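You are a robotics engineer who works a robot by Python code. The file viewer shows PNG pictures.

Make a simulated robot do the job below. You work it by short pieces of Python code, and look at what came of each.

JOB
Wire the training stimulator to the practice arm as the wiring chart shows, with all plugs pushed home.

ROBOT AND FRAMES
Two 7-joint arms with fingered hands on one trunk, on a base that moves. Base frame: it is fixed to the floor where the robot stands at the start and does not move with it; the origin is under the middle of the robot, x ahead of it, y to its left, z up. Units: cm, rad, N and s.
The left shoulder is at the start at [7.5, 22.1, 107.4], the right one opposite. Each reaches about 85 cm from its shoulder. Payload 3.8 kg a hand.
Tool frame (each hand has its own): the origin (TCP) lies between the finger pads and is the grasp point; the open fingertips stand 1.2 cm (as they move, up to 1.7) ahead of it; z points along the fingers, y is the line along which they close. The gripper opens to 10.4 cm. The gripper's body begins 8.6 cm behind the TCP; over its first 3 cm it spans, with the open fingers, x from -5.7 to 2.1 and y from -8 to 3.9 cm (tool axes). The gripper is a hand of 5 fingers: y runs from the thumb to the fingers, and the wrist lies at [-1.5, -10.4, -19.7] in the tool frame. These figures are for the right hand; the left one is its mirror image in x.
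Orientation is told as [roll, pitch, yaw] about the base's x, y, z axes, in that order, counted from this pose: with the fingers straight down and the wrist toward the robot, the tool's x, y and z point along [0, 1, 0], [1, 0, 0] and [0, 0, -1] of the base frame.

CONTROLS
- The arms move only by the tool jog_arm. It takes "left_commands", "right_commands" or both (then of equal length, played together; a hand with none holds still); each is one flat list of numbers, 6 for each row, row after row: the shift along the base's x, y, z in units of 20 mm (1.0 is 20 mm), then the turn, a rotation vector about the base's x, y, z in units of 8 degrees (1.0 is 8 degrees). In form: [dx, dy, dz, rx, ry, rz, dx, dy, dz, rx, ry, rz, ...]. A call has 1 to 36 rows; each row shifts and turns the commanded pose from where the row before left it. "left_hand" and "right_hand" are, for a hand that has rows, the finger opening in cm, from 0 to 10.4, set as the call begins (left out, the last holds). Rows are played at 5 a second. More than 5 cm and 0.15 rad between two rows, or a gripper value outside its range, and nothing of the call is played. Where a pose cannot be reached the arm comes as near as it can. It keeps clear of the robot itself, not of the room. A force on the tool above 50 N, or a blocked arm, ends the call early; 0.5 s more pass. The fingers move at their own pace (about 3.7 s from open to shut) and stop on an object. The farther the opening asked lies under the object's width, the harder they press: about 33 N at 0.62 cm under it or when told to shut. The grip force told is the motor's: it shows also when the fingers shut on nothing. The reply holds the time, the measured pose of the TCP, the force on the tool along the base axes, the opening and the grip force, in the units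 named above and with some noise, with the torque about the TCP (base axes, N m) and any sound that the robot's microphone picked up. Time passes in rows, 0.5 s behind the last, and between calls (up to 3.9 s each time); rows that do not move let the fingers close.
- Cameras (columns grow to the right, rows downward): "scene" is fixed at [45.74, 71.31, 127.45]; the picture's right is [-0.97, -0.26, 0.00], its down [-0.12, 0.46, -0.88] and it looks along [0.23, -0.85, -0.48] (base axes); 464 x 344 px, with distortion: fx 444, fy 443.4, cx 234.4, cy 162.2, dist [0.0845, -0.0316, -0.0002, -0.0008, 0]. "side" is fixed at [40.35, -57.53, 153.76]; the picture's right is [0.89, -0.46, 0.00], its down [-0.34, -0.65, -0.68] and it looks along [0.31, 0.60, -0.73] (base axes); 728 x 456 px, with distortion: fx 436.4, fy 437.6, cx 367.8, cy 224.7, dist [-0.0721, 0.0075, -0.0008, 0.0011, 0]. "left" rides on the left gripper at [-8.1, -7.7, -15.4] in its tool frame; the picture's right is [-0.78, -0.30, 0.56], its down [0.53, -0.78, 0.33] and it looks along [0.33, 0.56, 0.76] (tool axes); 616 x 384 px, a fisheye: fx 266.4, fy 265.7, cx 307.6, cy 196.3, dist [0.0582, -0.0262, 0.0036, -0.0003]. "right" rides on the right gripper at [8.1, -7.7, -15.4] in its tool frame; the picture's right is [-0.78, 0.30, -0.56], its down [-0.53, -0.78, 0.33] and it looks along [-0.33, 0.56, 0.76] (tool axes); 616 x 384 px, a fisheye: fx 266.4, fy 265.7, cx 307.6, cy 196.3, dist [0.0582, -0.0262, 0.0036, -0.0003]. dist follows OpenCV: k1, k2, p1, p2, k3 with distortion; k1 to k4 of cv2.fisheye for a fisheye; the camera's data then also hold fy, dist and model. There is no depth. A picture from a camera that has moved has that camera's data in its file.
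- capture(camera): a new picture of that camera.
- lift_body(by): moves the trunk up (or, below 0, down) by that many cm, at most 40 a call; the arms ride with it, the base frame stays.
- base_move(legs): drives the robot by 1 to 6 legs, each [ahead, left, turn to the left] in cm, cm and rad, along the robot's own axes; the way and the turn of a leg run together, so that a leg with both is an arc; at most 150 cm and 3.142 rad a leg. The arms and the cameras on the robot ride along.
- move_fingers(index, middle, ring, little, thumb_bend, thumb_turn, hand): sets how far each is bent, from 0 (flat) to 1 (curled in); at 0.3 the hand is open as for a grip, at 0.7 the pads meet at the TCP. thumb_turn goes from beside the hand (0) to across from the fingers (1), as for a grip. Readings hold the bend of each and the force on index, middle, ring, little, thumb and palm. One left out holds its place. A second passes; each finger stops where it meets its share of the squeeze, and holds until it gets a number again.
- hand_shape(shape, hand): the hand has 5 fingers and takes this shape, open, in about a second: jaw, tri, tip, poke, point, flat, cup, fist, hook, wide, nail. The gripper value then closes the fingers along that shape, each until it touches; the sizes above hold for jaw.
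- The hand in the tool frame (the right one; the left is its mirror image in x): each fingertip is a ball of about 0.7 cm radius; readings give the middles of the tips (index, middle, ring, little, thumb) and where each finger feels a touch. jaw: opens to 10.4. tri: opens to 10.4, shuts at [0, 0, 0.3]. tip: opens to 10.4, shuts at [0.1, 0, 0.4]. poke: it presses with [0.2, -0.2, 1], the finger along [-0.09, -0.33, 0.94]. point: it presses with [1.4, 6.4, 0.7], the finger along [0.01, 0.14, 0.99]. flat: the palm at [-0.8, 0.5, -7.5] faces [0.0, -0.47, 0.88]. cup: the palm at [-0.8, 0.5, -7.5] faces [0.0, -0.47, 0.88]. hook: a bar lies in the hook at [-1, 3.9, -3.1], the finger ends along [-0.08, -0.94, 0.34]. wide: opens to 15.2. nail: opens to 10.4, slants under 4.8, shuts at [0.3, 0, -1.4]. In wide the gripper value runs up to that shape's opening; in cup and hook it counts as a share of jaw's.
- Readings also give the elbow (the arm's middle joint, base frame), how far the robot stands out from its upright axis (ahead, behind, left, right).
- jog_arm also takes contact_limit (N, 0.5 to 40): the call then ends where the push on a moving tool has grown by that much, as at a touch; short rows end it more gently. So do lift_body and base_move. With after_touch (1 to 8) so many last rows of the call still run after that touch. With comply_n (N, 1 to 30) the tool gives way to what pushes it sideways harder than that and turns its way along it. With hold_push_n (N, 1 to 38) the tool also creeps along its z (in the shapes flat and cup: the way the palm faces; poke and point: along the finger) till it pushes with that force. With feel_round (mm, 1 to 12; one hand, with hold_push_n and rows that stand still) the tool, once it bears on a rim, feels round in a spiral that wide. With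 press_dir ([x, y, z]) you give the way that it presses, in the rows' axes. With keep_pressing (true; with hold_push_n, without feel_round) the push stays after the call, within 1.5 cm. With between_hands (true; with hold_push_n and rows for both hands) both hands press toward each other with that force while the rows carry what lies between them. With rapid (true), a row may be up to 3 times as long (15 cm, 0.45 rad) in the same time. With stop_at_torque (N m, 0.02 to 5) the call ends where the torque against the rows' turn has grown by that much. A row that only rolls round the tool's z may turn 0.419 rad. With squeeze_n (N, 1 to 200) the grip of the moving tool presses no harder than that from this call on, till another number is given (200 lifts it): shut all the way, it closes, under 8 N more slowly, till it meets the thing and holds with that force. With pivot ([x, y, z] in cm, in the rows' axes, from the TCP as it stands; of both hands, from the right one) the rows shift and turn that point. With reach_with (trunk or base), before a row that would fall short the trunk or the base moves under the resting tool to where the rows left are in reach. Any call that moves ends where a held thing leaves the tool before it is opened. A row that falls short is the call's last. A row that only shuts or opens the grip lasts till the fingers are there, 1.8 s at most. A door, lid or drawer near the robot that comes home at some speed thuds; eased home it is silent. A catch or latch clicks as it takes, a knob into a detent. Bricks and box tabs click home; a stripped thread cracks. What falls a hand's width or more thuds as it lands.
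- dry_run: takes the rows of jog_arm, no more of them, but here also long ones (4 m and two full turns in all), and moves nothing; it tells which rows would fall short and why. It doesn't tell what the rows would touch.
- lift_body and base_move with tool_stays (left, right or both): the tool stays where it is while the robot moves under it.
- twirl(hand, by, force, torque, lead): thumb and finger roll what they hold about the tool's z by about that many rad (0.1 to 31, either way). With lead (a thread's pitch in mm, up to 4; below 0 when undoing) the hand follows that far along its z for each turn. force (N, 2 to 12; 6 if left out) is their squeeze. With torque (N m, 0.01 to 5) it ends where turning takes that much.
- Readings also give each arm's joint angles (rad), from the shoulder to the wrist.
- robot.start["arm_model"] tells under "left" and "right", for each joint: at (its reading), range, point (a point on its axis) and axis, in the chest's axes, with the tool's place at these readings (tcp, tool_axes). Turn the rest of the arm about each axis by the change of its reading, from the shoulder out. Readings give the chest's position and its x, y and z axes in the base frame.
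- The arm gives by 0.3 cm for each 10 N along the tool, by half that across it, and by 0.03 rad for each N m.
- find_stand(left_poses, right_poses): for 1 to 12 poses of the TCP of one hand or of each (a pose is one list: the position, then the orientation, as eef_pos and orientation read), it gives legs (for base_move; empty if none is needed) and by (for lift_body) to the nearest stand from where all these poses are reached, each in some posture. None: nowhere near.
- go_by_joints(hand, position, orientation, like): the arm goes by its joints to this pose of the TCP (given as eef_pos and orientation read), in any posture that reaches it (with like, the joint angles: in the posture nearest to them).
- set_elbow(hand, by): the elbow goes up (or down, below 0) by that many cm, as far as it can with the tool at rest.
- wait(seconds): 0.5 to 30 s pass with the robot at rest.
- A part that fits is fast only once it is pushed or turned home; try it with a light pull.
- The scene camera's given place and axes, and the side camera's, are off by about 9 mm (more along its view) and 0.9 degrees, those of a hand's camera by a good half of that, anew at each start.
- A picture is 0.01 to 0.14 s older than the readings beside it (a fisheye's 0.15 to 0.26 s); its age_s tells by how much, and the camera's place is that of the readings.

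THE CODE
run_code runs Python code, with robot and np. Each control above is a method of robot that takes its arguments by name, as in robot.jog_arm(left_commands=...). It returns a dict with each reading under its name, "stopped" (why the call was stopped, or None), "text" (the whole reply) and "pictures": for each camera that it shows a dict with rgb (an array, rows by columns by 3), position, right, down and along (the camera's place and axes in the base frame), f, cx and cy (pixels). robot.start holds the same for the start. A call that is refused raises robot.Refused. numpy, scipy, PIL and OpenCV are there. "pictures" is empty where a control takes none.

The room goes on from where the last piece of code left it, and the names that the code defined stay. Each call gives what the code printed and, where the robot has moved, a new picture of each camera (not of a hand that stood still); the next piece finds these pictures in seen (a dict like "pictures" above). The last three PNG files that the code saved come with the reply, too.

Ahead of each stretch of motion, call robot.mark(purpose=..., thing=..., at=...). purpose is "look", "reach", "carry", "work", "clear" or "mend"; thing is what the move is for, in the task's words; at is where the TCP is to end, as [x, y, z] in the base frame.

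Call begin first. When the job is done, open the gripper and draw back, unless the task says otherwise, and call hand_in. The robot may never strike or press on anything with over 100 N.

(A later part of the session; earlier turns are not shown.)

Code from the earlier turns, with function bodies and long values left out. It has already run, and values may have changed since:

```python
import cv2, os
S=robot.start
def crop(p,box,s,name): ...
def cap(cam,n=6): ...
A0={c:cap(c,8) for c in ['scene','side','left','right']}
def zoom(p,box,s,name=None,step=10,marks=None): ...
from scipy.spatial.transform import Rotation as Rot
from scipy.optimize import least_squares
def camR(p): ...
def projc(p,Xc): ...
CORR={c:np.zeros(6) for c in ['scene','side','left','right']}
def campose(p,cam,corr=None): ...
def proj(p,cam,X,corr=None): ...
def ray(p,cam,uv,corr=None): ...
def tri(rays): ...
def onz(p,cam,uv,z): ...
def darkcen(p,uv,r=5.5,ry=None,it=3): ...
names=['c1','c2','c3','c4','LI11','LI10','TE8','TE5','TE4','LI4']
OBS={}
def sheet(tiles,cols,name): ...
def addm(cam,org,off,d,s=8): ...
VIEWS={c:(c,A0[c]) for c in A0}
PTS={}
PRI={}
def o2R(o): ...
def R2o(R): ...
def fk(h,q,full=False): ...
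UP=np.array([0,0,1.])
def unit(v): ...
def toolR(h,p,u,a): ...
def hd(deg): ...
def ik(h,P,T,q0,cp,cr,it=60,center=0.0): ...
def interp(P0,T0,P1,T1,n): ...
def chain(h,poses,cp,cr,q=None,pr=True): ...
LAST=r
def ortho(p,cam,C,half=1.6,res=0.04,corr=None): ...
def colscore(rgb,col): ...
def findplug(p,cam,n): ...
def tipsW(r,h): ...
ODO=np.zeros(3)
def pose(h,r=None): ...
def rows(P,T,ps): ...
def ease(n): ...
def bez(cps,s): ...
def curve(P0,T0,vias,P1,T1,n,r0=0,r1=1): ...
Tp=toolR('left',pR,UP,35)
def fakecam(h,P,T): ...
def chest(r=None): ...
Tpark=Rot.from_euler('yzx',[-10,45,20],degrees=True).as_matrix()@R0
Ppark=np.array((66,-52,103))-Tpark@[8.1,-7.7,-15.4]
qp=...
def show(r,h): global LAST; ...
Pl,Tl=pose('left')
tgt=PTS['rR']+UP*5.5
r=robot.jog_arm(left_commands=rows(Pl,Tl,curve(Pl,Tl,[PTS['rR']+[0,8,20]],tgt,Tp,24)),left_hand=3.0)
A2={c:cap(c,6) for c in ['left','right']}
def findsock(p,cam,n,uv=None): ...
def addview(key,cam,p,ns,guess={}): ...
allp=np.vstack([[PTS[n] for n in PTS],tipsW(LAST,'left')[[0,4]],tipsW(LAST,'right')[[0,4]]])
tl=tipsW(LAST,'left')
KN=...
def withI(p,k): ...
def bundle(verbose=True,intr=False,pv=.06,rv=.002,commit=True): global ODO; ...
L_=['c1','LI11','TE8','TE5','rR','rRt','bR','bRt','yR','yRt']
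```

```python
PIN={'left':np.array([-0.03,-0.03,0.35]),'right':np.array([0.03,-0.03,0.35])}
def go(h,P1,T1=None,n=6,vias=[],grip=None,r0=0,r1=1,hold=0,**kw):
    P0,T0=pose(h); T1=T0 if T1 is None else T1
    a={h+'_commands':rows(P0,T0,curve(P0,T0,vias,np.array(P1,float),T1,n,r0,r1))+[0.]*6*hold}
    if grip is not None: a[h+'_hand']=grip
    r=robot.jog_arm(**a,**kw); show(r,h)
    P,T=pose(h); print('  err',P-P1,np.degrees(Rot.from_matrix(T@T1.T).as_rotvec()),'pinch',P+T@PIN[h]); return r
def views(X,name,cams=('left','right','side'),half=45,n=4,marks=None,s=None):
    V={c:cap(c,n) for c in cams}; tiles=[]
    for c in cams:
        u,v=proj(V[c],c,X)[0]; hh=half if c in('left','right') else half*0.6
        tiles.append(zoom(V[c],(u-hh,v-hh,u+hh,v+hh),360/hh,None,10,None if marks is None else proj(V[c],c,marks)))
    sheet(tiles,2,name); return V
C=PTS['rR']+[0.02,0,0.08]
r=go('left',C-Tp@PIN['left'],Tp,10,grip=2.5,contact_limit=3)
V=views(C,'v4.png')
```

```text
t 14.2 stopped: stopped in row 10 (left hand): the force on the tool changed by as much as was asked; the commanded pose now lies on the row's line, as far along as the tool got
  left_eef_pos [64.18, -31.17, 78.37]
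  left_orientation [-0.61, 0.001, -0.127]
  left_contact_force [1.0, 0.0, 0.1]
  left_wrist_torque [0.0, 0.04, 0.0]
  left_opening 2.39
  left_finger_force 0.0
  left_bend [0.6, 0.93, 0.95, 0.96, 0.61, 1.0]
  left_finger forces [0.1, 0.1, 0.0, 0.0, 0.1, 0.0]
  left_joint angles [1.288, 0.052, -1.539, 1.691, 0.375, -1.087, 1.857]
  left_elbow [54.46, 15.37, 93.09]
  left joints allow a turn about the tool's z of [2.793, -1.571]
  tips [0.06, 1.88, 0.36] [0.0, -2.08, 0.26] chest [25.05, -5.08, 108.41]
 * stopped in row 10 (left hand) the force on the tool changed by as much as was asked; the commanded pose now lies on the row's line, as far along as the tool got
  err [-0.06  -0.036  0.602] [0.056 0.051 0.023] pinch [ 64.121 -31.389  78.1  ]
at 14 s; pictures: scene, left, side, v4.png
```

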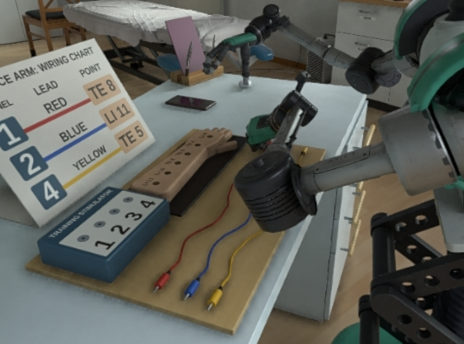

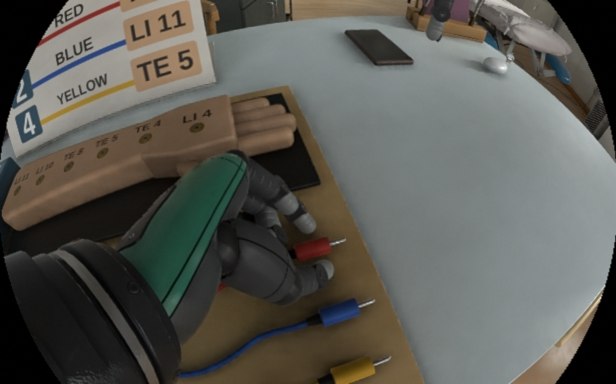

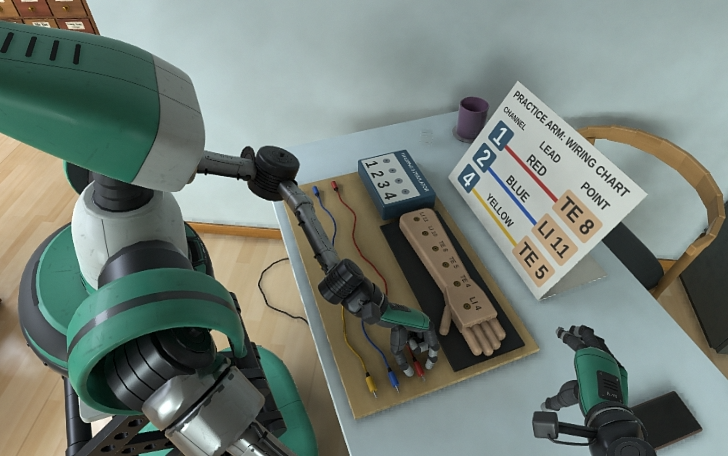

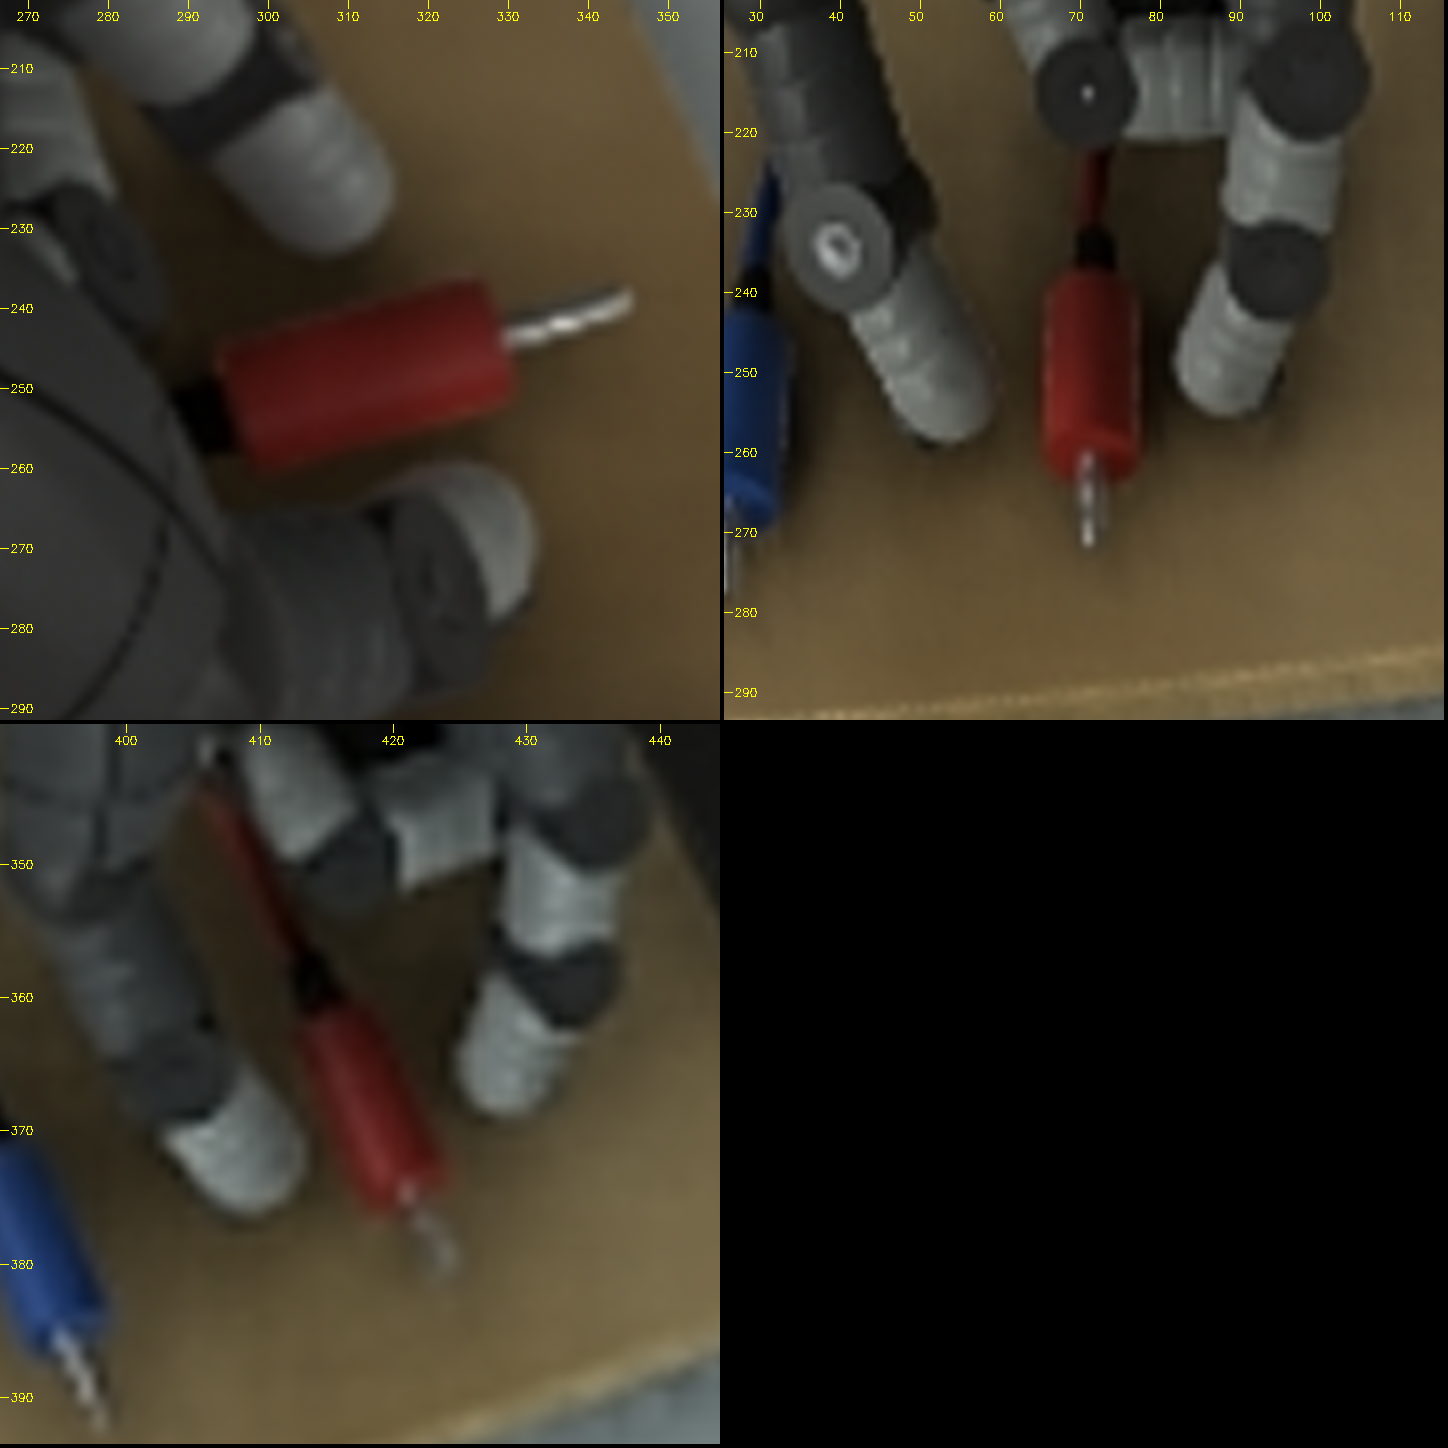

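```python
for nm,d in dict(thumb=dict(right=(53.25,253.1),left=(323,269.6),side=(409.2,372.2)),index=dict(right=(87.9,249.75),left=(307.5,225),side=(428.7,365.3)),plug=dict(right=(71.2,250),left=(312.3,248.4),side=OBS[('side','rR')])).items():
    print(nm,tri([ray(V[c],c,d[c]) for c in d]))
print(tipsW(LAST,'left'))
def bright(p,g=0.6):
    q=dict(p); q['rgb']=(255*(p['rgb']/255.)**g).astype(np.uint8); return q
Vs=cap('scene',4)
sheet([zoom(bright(V['right']),(0,100,150,290),5),zoom(bright(V['left']),(170,180,380,384),4.5),zoom(bright(Vs),(220,90,330,180),7),zoom(bright(V['side']),(340,280,460,400),6)],2,'v5.png')
```

```text
thumb (array([ 62.171, -31.337,  77.567]), [np.float64(0.06871934631178236), np.float64(0.04163319244390409), np.float64(0.027715063398982016)])
index (array([ 66.099, -31.839,  77.621]), [np.float64(0.04708962828478541), np.float64(0.03441241769969153), np.float64(0.01978609897566465)])
plug (array([ 64.166, -31.354,  77.423]), [np.float64(0.03319471293667129), np.float64(0.008905061764915248), np.float64(0.04127073414762846)])
[[ 66.025 -31.564  78.039]
 [ 64.233 -27.701  81.732]
 [ 64.217 -26.009  81.512]
 [ 64.156 -24.75   81.352]
 [ 62.098 -31.054  78.159]]
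at 14 s; pictures: v5.png
```

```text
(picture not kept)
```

```python
MOUNT={}
for h in ('left','right'):
    P0,T0=pose(h,S); MOUNT[h]=(T0.T@(A0[h]['position']-P0),T0.T@camR(A0[h]))
def posecam(h,p=None):
    p=p or robot.capture(camera=h)['pictures'][h]
    T=camR(p)@MOUNT[h][1].T; return p['position']-T@MOUNT[h][0],T
for h in ('left','right'):
    P_,T_=posecam(h); print(P_,R2o(T_),LAST[h+'_eef_pos'],LAST[h+'_orientation'],posecam(h,A2[h])[0])
print(LAST['text'])
```

```text
[ 64.131 -31.151  78.35 ] [-0.61   0.003 -0.129] [64.18, -31.17, 78.37] [-0.61, 0.001, -0.127] [ 63.804 -31.14   83.274]
[ 78.892 -45.897  90.411] [ 0.268 -0.41   0.708] [79.14, -45.83, 90.41] [0.266, -0.41, 0.704] [ 78.893 -45.91   90.411]
time: 14.2
left_eef_pos: [64.18, -31.17, 78.37]
left_orientation: [-0.61, 0.001, -0.127]
left_contact_force: [1.0, 0.0, 0.1]
left_wrist_torque: [0.0, 0.04, 0.0]
left_opening: 2.39
left_finger_force: 0.0
left_shape: tip
left_bend: [0.6, 0.93, 0.95, 0.96, 0.61, 1.0]
left_finger forces: [0.1, 0.1, 0.0, 0.0, 0.1, 0.0]
left_fingertips: [[0.06, 1.88, 0.36], [0.9, -0.39, -4.73], [2.4, -0.62, -5.51], [3.51, -0.84, -6.09], [0.0, -2.08, 0.26]]
left_joint angles: [1.288, 0.052, -1.539, 1.691, 0.375, -1.087, 1.857]
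left_elbow: [54.46, 15.37, 93.09]
right_eef_pos: [79.14, -45.83, 90.41]
right_orientation: [0.266, -0.41, 0.704]
right_contact_force: [-0.4, 0.5, 0.3]
right_wrist_torque: [-0.05, 0.01, 0.04]
right_opening: 10.35
right_finger_force: 0.0
right_shape: jaw
right_bend: [0.3, 0.3, 0.3, 0.3, 0.3, 0.97]
right_finger forces: [0.1, 0.0, 0.1, 0.0, 0.1, 0.1]
right_fingertips: [[0.55, 5.74, 0.27], [-1.03, 5.91, 0.39], [-2.85, 5.91, 0.02], [-4.27, 5.68, -1.83], [0.05, -5.92, 0.21]]
right_joint angles: [0.815, 0.855, 0.086, 1.216, 1.696, -1.525, -0.826]
right_elbow: [41.83, -49.62, 93.18]
left joints allow a turn about the tool's z of: [2.793, -1.571]
trunk travel left (down, up): [-16.0, 29.6]
robot x, y, heading: [21.54, -5.16, -0.007]
stands out: [65.6, 37.8, 33.4, 62.8]
chest position: [25.05, -5.08, 108.41]
chest axes: [[0.9736, -0.0038, -0.228], [0.004, 1.0, 0.0001], [0.228, -0.001, 0.9737]]
stopped in row 10 (left hand): the force on the tool changed by as much as was asked; the commanded pose now lies on the row's line, as far along as the tool got
at 14 s; pictures: none, as the robot has not moved
```

```python
def pnp(p,cam,ns,guess={},extra=[]):
    uv=[(findsock(p,cam,n,guess.get(n)) if n in names else findplug(p,cam,n))[0] for n in ns]+[e[1] for e in extra]
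    X=np.array([PTS[n] for n in ns]+[e[0] for e in extra]); uv=np.array(uv)
    print('pre-res',(proj(p,cam,X)-uv).round(1).tolist())
    s=least_squares(lambda x:np.concatenate([((proj(p,cam,X,CORR[cam]+x)-uv)/.3).ravel(),x/np.array([.4]*3+[.01]*3)]),np.zeros(6))
    print('shift world',camR(p)@s.x[:3],np.degrees(camR(p)@s.x[3:]),'post',(proj(p,cam,X,CORR[cam]+s.x)-uv).round(1).tolist()); return CORR[cam]+s.x
cl=pnp(V['left'],'left',['LI11','LI10','TE8','TE5','TE4','LI4','rR','bR'])
cr_=pnp(V['right'],'right',['LI11','LI10','TE8','TE5','TE4','LI4','rR','bR'])
tl=tipsW(LAST,'left')[[0,4]]
for c in V: print(c,proj(V[c],c,tl))
```

```text
pre-res [[2.9, 1.1], [3.0, 1.2], [2.8, 1.4], [2.6, 1.5], [2.2, 1.7], [1.6, 1.7], [0.6, -0.1], [-0.7, -1.2]]
shift world [ 0.11   0.018 -0.373] [-0.272 -0.075 -0.043] post [[-0.0, -0.0], [0.0, -0.0], [-0.0, 0.0], [-0.0, 0.0], [-0.0, 0.0], [-0.0, 0.0], [0.4, -0.1], [-0.3, 0.0]]
pre-res [[0.2, 0.4], [0.3, 0.4], [0.4, 0.4], [0.3, 0.3], [0.3, 0.4], [0.3, 0.5], [-0.2, 0.6], [-0.1, 0.3]]
shift world [-0.031 -0.059  0.042] [-0.059  0.056 -0.115] post [[-0.1, 0.0], [0.0, 0.0], [0.1, 0.0], [-0.0, -0.1], [0.0, 0.0], [0.0, 0.0], [-0.1, 0.1], [0.1, -0.1]]
left [[305.012 224.638]
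 [320.641 269.631]]
right [[ 86.624 245.081]
 [ 51.544 246.999]]
side [[427.71  363.292]
 [408.254 369.867]]
at 14 s; pictures: none, as the robot has not moved
```

```python
r=robot.jog_arm(left_commands=[0.]*6*6,left_hand=0,squeeze_n=22,hold_push_n=2,press_dir=[0,0,-1]); show(r,'left')
V=views(PTS['rR'],'v6.png')
```

```text
t 16.7 stopped: None
  left_eef_pos [64.23, -31.16, 78.39]
  left_orientation [-0.61, 0.001, -0.127]
  left_contact_force [0.0, -0.2, 2.6]
  left_mean force [0.01, -0.42, 2.33]
  left_wrist_torque [0.03, 0.0, -0.02]
  left_opening 0.56
  left_finger_force 21.9
  left_bend [0.69, 1.0, 1.0, 1.0, 0.68, 1.0]
  left_finger forces [20.3, 0.1, 0.0, 0.0, 19.5, 0.0]
  left_touch [[-0.01, 0.52, 0.52], None, None, None, [0.14, -0.49, 0.41]]
  left_joint angles [1.288, 0.052, -1.539, 1.689, 0.375, -1.086, 1.855]
  left_elbow [54.46, 15.37, 93.09]
  left joints allow a turn about the tool's z of [2.793, -1.571]
  tips [-0.1, 0.85, 0.39] [0.01, -0.91, 0.3] chest [25.03, -5.08, 108.42]
 * right_mean force [-0.07, -0.26, 0.0]
at 17 s; pictures: scene, left, side, v6.png
```

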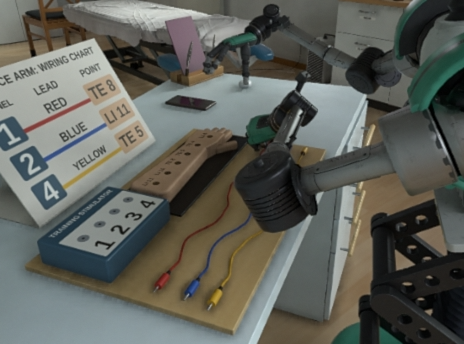

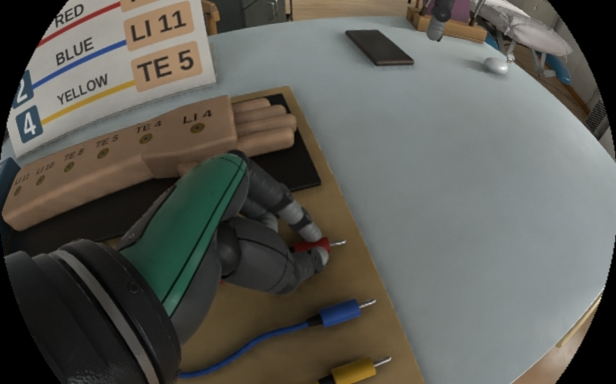

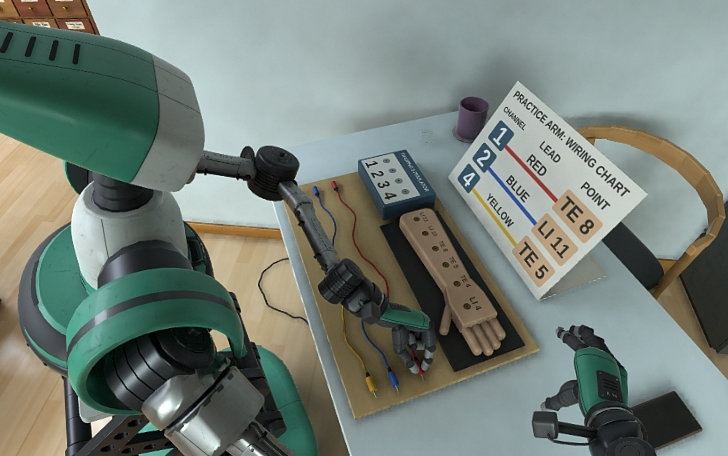

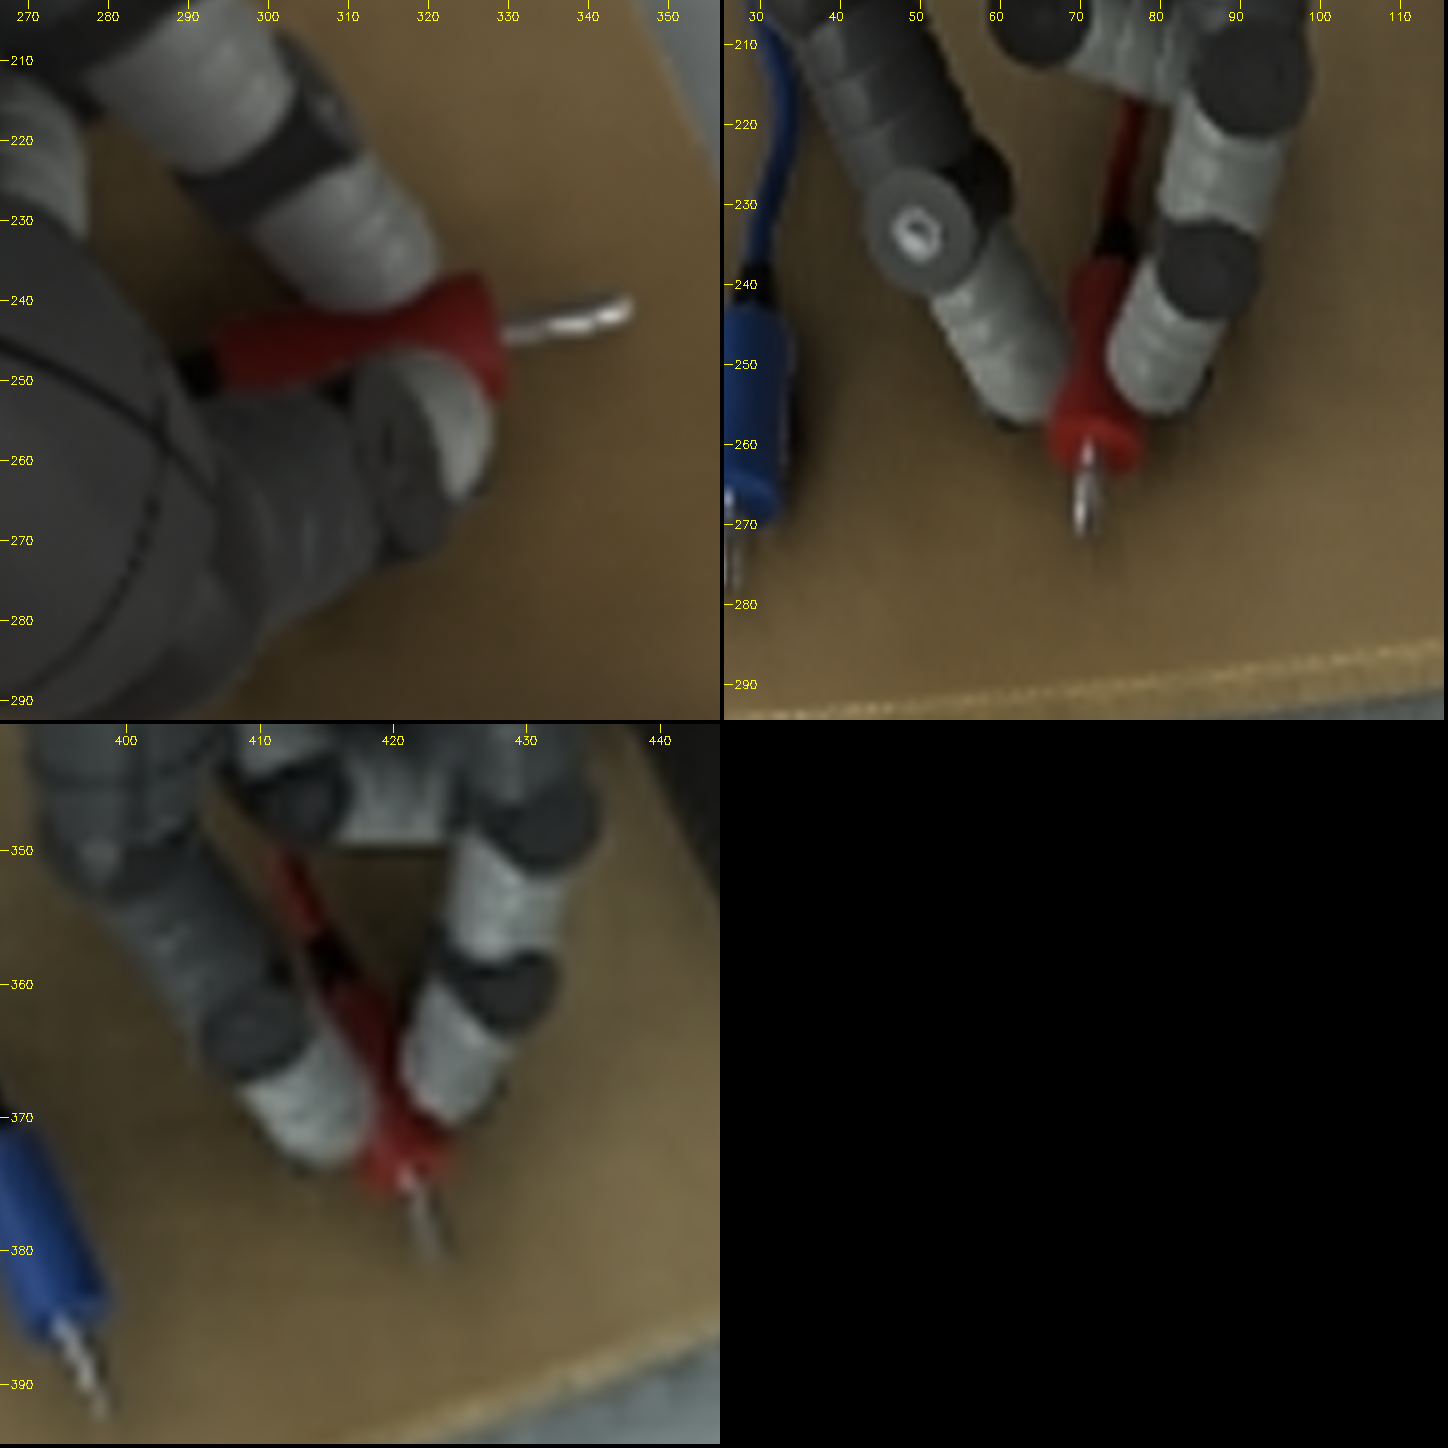

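```python
tip=onz(V['left'],'left',(345.6,241),77.85); rear=onz(V['left'],'left',(293.6,247.8),77.85)
P_,T_=posecam('left',V['left']); ptool=T_.T@unit(tip-rear); ttool=T_.T@(tip-P_); print(ptool,ttool,np.linalg.norm(tip-rear))
def align(T,ptool,d=-UP):
    a=T@ptool; ax=np.cross(a,d); return Rot.from_rotvec(unit(ax)*np.arctan2(np.linalg.norm(ax),a@d)).as_matrix()@T
Ti=align(toolR('left',-UP,hd(192),35),ptool)
Pi=PTS['TE8']+UP*1.8-Ti@ttool
P0,T0=pose('left')
def carry(h,Pi,Ti,n=24,top=6):
    P0,T0=pose(h)
    ps=[(P0+UP*d,T0) for d in (0.4,1.2,2.0)]
    Pa=ps[-1][0]
    cps=[Pa,Pa+UP*(Pi[2]+top-Pa[2]),Pi+UP*top,Pi]; ss=np.linspace(0,1,200); pp=np.array([bez(cps,s) for s in ss])
    L=np.concatenate([[0],np.cumsum(np.linalg.norm(np.diff(pp,axis=0),axis=1))]); L/=L[-1]
    w=np.minimum(1,np.minimum(np.arange(n)+3,n-np.arange(n))/4.0); sv=np.cumsum(w)/w.sum()
    rv=Rot.from_matrix(Ti@T0.T).as_rotvec()
    ps+=[(bez(cps,np.interp(s,L,ss)),Rot.from_rotvec(rv*e).as_matrix()@T0) for s,e in zip(sv,np.concatenate([ease(n-2),[1,1]]))]
    return rows(P0,T0,ps)
lr=carry('left',Pi,Ti); d=robot.dry_run(left_commands=lr); print(d['text'])
if 'every row is in reach' in d['text']:
    robot.mark(purpose='carry',thing='red lead plug to point TE 8',at=(Pi-UP*3).tolist())
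    r=robot.jog_arm(left_commands=lr); show(r,'left'); print(Pi,R2o(Ti))
    V=views(PTS['TE8']+UP*2.5,'v7.png',cams=('left','right','side','scene'),half=55)
```

```text
[-0.809 -0.16   0.566] [-1.972 -0.288  2.015] 4.031333495634946
every row is in reach
left fingertips at the last pose, as now bent (base frame): [[81.0, -11.1, 85.1], [76.2, -10.4, 89.3], [76.4, -9.6, 90.9], [76.6, -9.4, 92.2], [80.6, -9.4, 84.9]]
t 22.7 stopped: None
  left_eef_pos [80.67, -10.35, 85.02]
  left_orientation [0.957, -0.158, -1.36]
  left_contact_force [0.8, -0.5, 0.0]
  left_wrist_torque [0.01, -0.01, 0.03]
  left_opening 0.73
  left_finger_force 9.7
  left_bend [0.68, 1.0, 1.0, 1.0, 0.68, 1.0]
  left_finger forces [8.2, 0.0, 0.0, 0.1, 7.9, 0.0]
  left_touch [[0.01, 0.49, 0.42], None, None, None, [-0.04, -0.57, 0.51]]
  left_joint angles [1.829, 0.504, -1.941, 1.918, 0.087, -0.789, 0.649]
  left_elbow [55.97, 28.57, 107.42]
  left joints allow a turn about the tool's z of [0.698, -2.967]
  tips [-0.1, 0.85, 0.39] [-0.06, -1.14, 0.27] chest [25.08, -5.16, 108.38]
[ 80.411 -10.302  85.309] [ 0.96  -0.161 -1.361]
at 23 s; pictures: scene, left, side, v7.png
```

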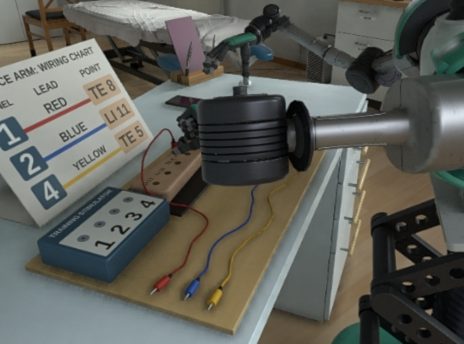

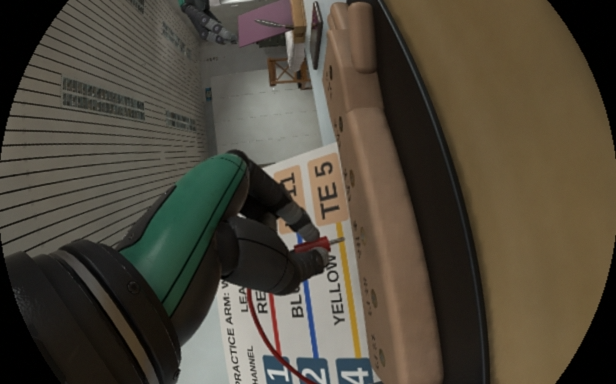

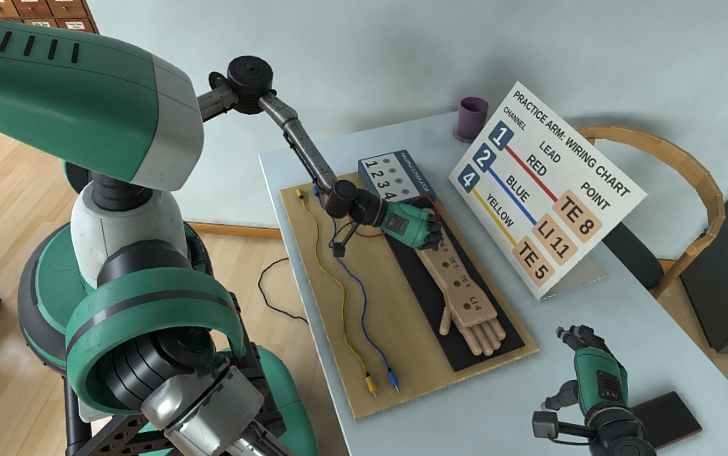

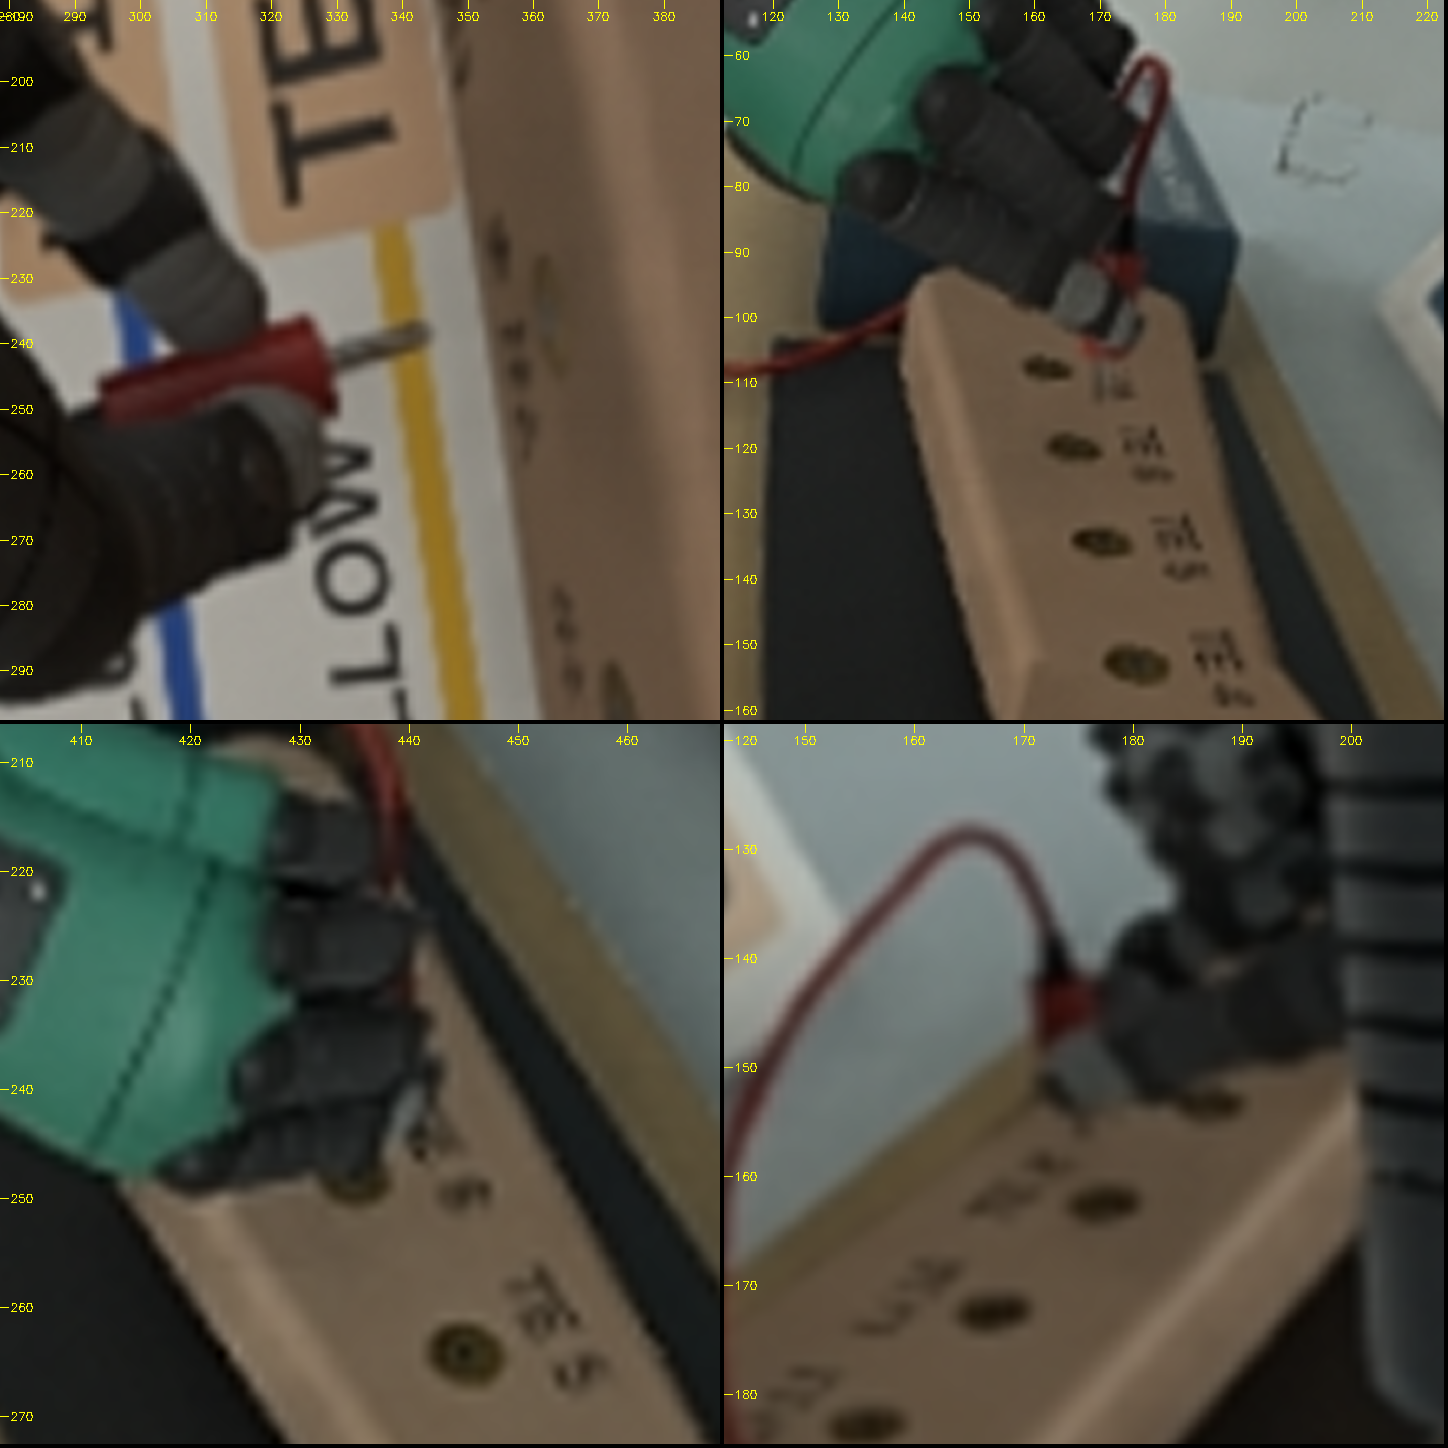

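```python
LP,LB,LT,RB=1.33,2.8,0.95,0.68
def outline(p,cam,tip,ax,corr=None):
    e1=unit(np.cross(ax,[1,.3,.2])); e2=np.cross(ax,e1); th=np.linspace(0,2*np.pi,40)[:,None]; ci=np.cos(th)*e1+np.sin(th)*e2
    out=[]
    for (a,ra),(b,rb) in [((0,.13),(LP,.15)),((LP,RB),(LP+LB,RB)),((LP+LB,.42),(LP+LB+LT,.28))]:
        uv=proj(p,cam,np.vstack([tip-ax*a+ci*ra,tip-ax*b+ci*rb]),corr).astype(np.float32)
        out.append(cv2.convexHull(uv)[:,0])
    return out
def overlay(V,tip,ax,name,cc={},cams=None,ctr=None,size=4.2,draw=True,marks=None):
    tiles=[]; global BOX; BOX={}
    for k,c in enumerate(cams or V):
        X=tip-ax*1.8 if ctr is None else ctr; u,v=proj(V[c],c,X,cc.get(c))[0]
        hh=int(size*V[c]['f']/np.linalg.norm(X-V[c]['position']))+1; x0,y0=int(u-hh),int(v-hh); s=380/hh
        o=zoom(bright(V[c],.75),(x0,y0,x0+2*hh,y0+2*hh),s,None,10,None if marks is None else proj(V[c],c,marks,cc.get(c)))
        o=cv2.resize(o,(760,760)) if o.shape[0]!=760 else o
        if draw:
            for pl in outline(V[c],c,tip,ax,cc.get(c)):
                cv2.polylines(o,[np.round((pl-[x0,y0]+.5)*s-.5).astype(np.int32)],True,(0,255,255),1,cv2.LINE_AA)
        tiles.append(o); BOX[c]=(x0,y0,s,(k%2)*764,(k//2)*764)
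    sheet(tiles,2,name)
def px(c,X,Y):
    x0,y0,s,ox,oy=BOX[c]; return np.array([x0+(X-ox+.5)/s-.5,y0+(Y-oy+.5)/s-.5])
cc={'left':pnp(V['left'],'left',['LI11','LI10','TE5','TE4','LI4']),'right':pnp(V['right'],'right',['LI10','TE8','TE5','TE4','LI4','bR']),'scene':pnp(V['scene'],'scene',['c1','c4','LI11','LI10','TE8'])}
P_,T_=posecam('left',V['left']); tip=P_+T_@ttool; ax=T_@ptool; print(tip-PTS['TE8'],ax)
overlay(V,tip,ax,'v8.png',cc,['left','right','scene'],marks=[PTS['TE8']])
```

```text
pre-res [[2.5, 1.7], [2.9, 1.9], [3.4, 2.9], [3.3, 2.6], [-0.7, 0.8]]
shift world [0.287 0.537 0.085] [-0.415  0.955 -0.751] post [[-0.6, 0.3], [-0.1, -0.6], [1.0, 0.1], [1.5, 0.6], [-1.9, -0.4]]
pre-res [[0.3, 0.2], [0.4, 0.3], [0.3, 0.3], [0.3, 0.2], [0.2, 0.3], [-0.1, 0.0]]
shift world [-0.022 -0.023  0.029] [-0.031  0.062 -0.122] post [[-0.0, -0.0], [0.1, 0.0], [-0.0, 0.0], [0.0, -0.0], [-0.0, 0.0], [-0.0, -0.0]]
pre-res [[-0.0, 0.1], [0.0, 0.0], [-0.0, -0.0], [-0.0, -0.1], [-0.1, -0.0]]
shift world [-0.016  0.045 -0.   ] [-0.045  0.048  0.036] post [[-0.0, 0.0], [0.0, 0.0], [0.0, -0.0], [0.0, -0.0], [-0.0, 0.0]]
[ 0.006 -0.038  1.621] [-0.006  0.003 -1.   ]
at 23 s; pictures: v8.png
```

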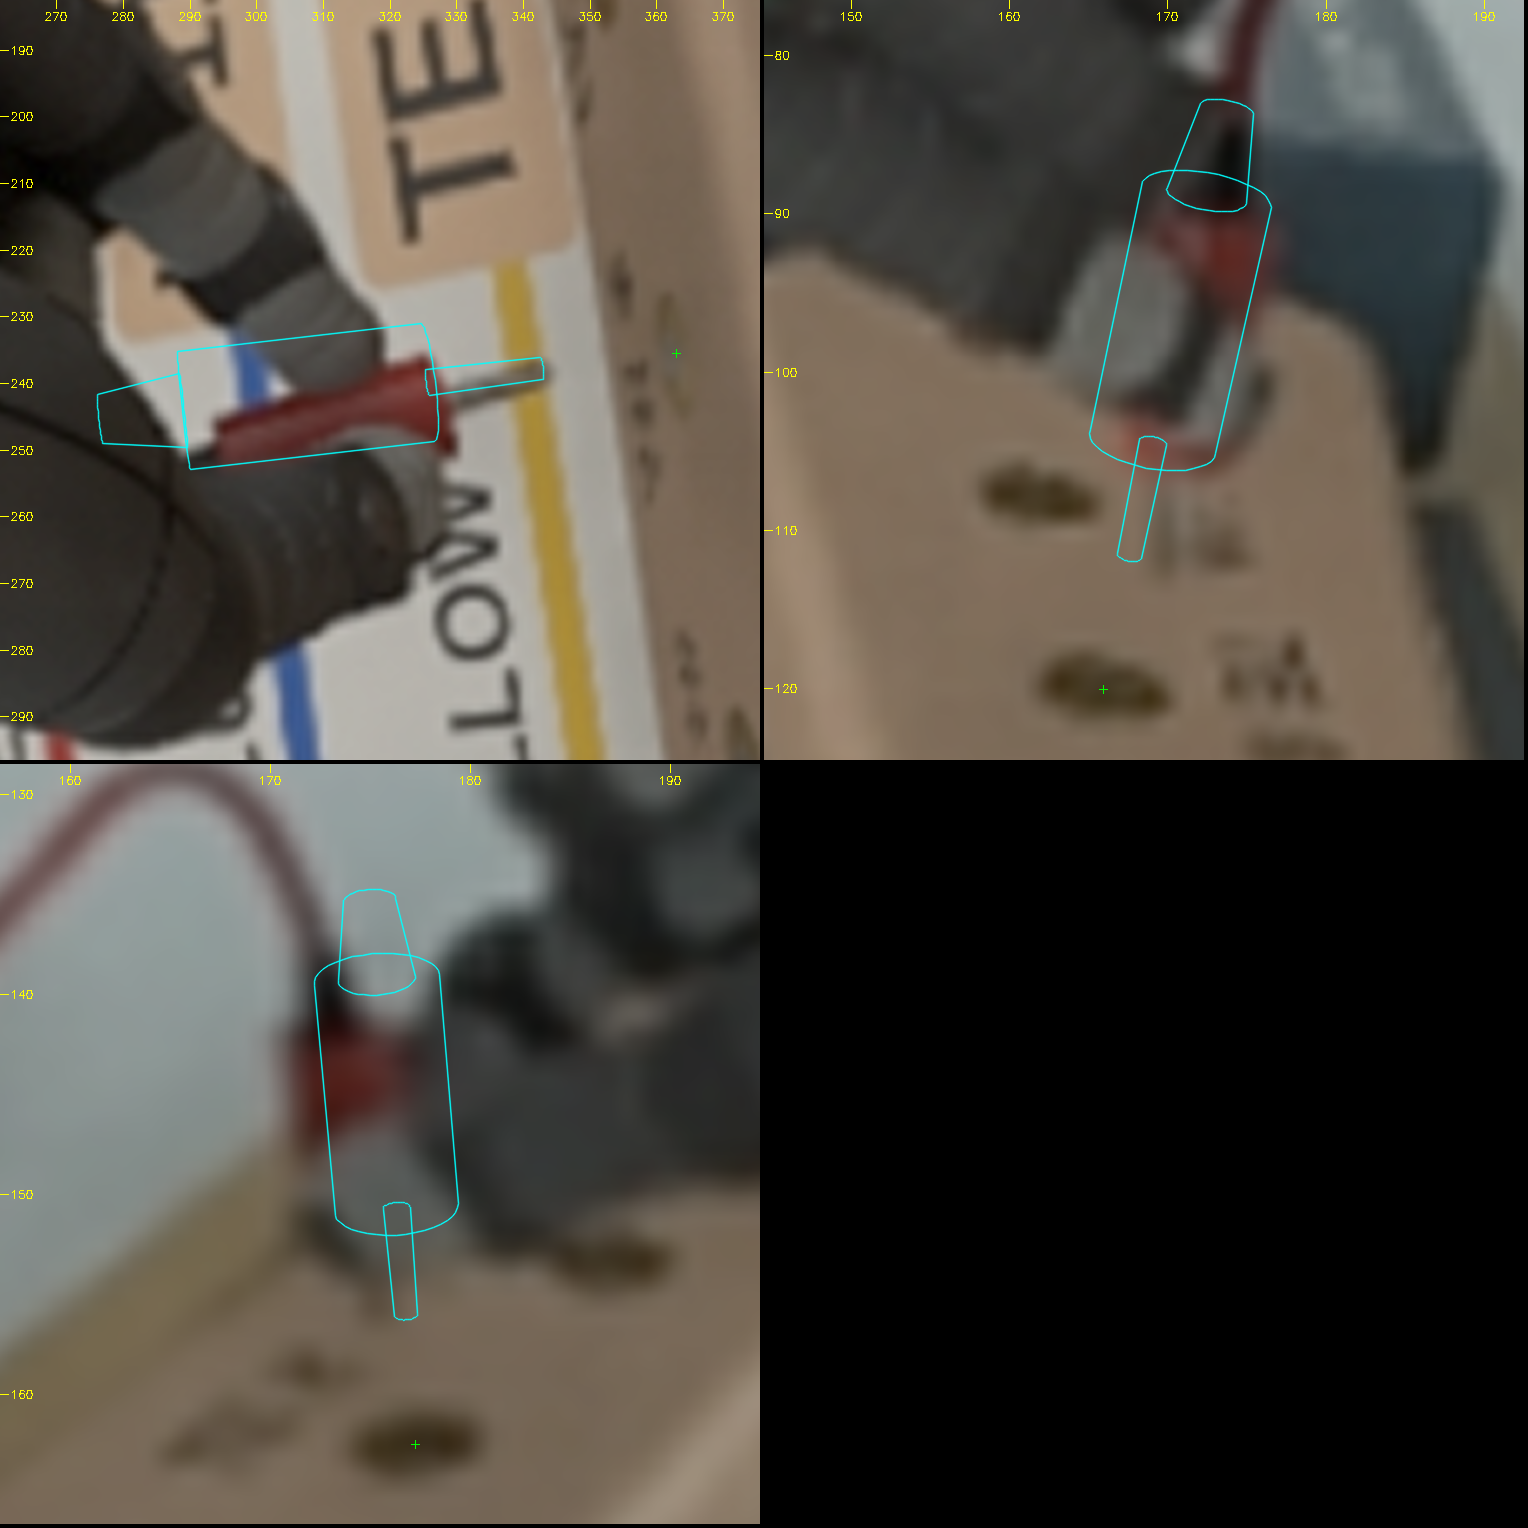

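```python
LP,LB,LT,RB=1.3,2.7,0.95,0.64
def fitplug(V,obs,cc,tip0,ax0,prior=(1.0,0.5)):
    e1=unit(np.cross(ax0,[1,.3,.2])); e2=np.cross(ax0,e1)
    def un(x): return tip0+x[:3],unit(ax0+e1*x[3]+e2*x[4])
    def res(x):
        tip,ax=un(x); r=list(x[:3]/prior[0])+list(x[3:]/prior[1])
        for c,uv,kind in obs:
            sg=.5 if c in('left','right') else .4
            if kind in('tip','front','rear','boot'):
                d=dict(tip=0,front=LP,rear=LP+LB,boot=LP+LB+LT)[kind]; r+=list((proj(V[c],c,tip-ax*d,cc.get(c))[0]-uv)/sg/(1 if kind!='boot' else 1.5))
            elif kind=='axis':
                a,b=proj(V[c],c,[tip,tip-ax*4.5],cc.get(c)); d=unit(b-a); r.append((d[0]*(uv-a)[1]-d[1]*(uv-a)[0])/sg)
            else:
                pl=outline(V[c],c,tip,ax,cc.get(c))[1]; r.append(cv2.pointPolygonTest(pl,(float(uv[0]),float(uv[1])),True)/sg)
        return np.array(r)
    s=least_squares(res,np.zeros(5),diff_step=None,jac=lambda x:np.array([(res(x+d)-res(x-d))/.01 for d in np.eye(5)*.005]).T,loss='soft_l1',f_scale=1.5)
    tip,ax=un(s.x); print('fit res',res(s.x)[5:].round(1),'sd',np.sqrt(np.diag(np.linalg.inv(s.jac.T@s.jac)))); return tip,ax
def pk(d): return [(c,px(c,X,Y),k) for c in d for X,Y,k in d[c]]
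ns=['LI11','LI10','TE5','TE4']
cc['left']=pnp(V['left'],'left',ns,{n:proj(V['left'],'left',PTS[n])[0]-[3,2.3] for n in ns})
ob=pk(dict(left=[(550,371,'tip'),(445,393,'axis'),(436,400,'front'),(215,424,'edge'),(260,408,'edge'),(400,362,'edge'),(221,450,'edge')],right=[(1165,575,'tip'),(1168,510,'axis'),(1234,120,'axis'),(1226,200,'axis'),(1282,240,'edge'),(1279,290,'edge'),(1190,479,'edge')],scene=[(283,1060,'edge'),(290,1130,'edge'),(322,990,'axis'),(375,1318,'axis')]))
tip,ax=fitplug(V,ob,cc,tip,ax); print(tip-PTS['TE8'],ax)
overlay(V,tip,ax,'v9.png',cc,['left','right','scene'],marks=[PTS['TE8']])
zoom(bright(V['left']),(300,40,420,384),4,'v10.png',10,proj(V['left'],'left',[PTS[n] for n in names[4:]],cc['left']));
```

```text
pre-res [[2.5, 1.7], [2.9, 1.9], [3.4, 2.9], [3.3, 2.6]]
shift world [ 0.147  0.123 -0.199] [0.235 0.093 0.16 ] post [[-0.0, 0.1], [0.0, -0.2], [0.1, 0.2], [-0.0, -0.1]]
fit res [-0.3 -1.1  2.5  2.8  0.8  1.1  0.7  0.6  1.8 -0.3  0.6 -0.7 -0.2  0.4 -0.6 -1.3 -0.3  1.8  0.9  0.9 -0.5] sd [0.059 0.039 0.032 0.016 0.017]
[ 0.386 -0.177  1.41 ] [-0.012 -0.186 -0.982]
at 23 s; pictures: v9.png, v10.png
```

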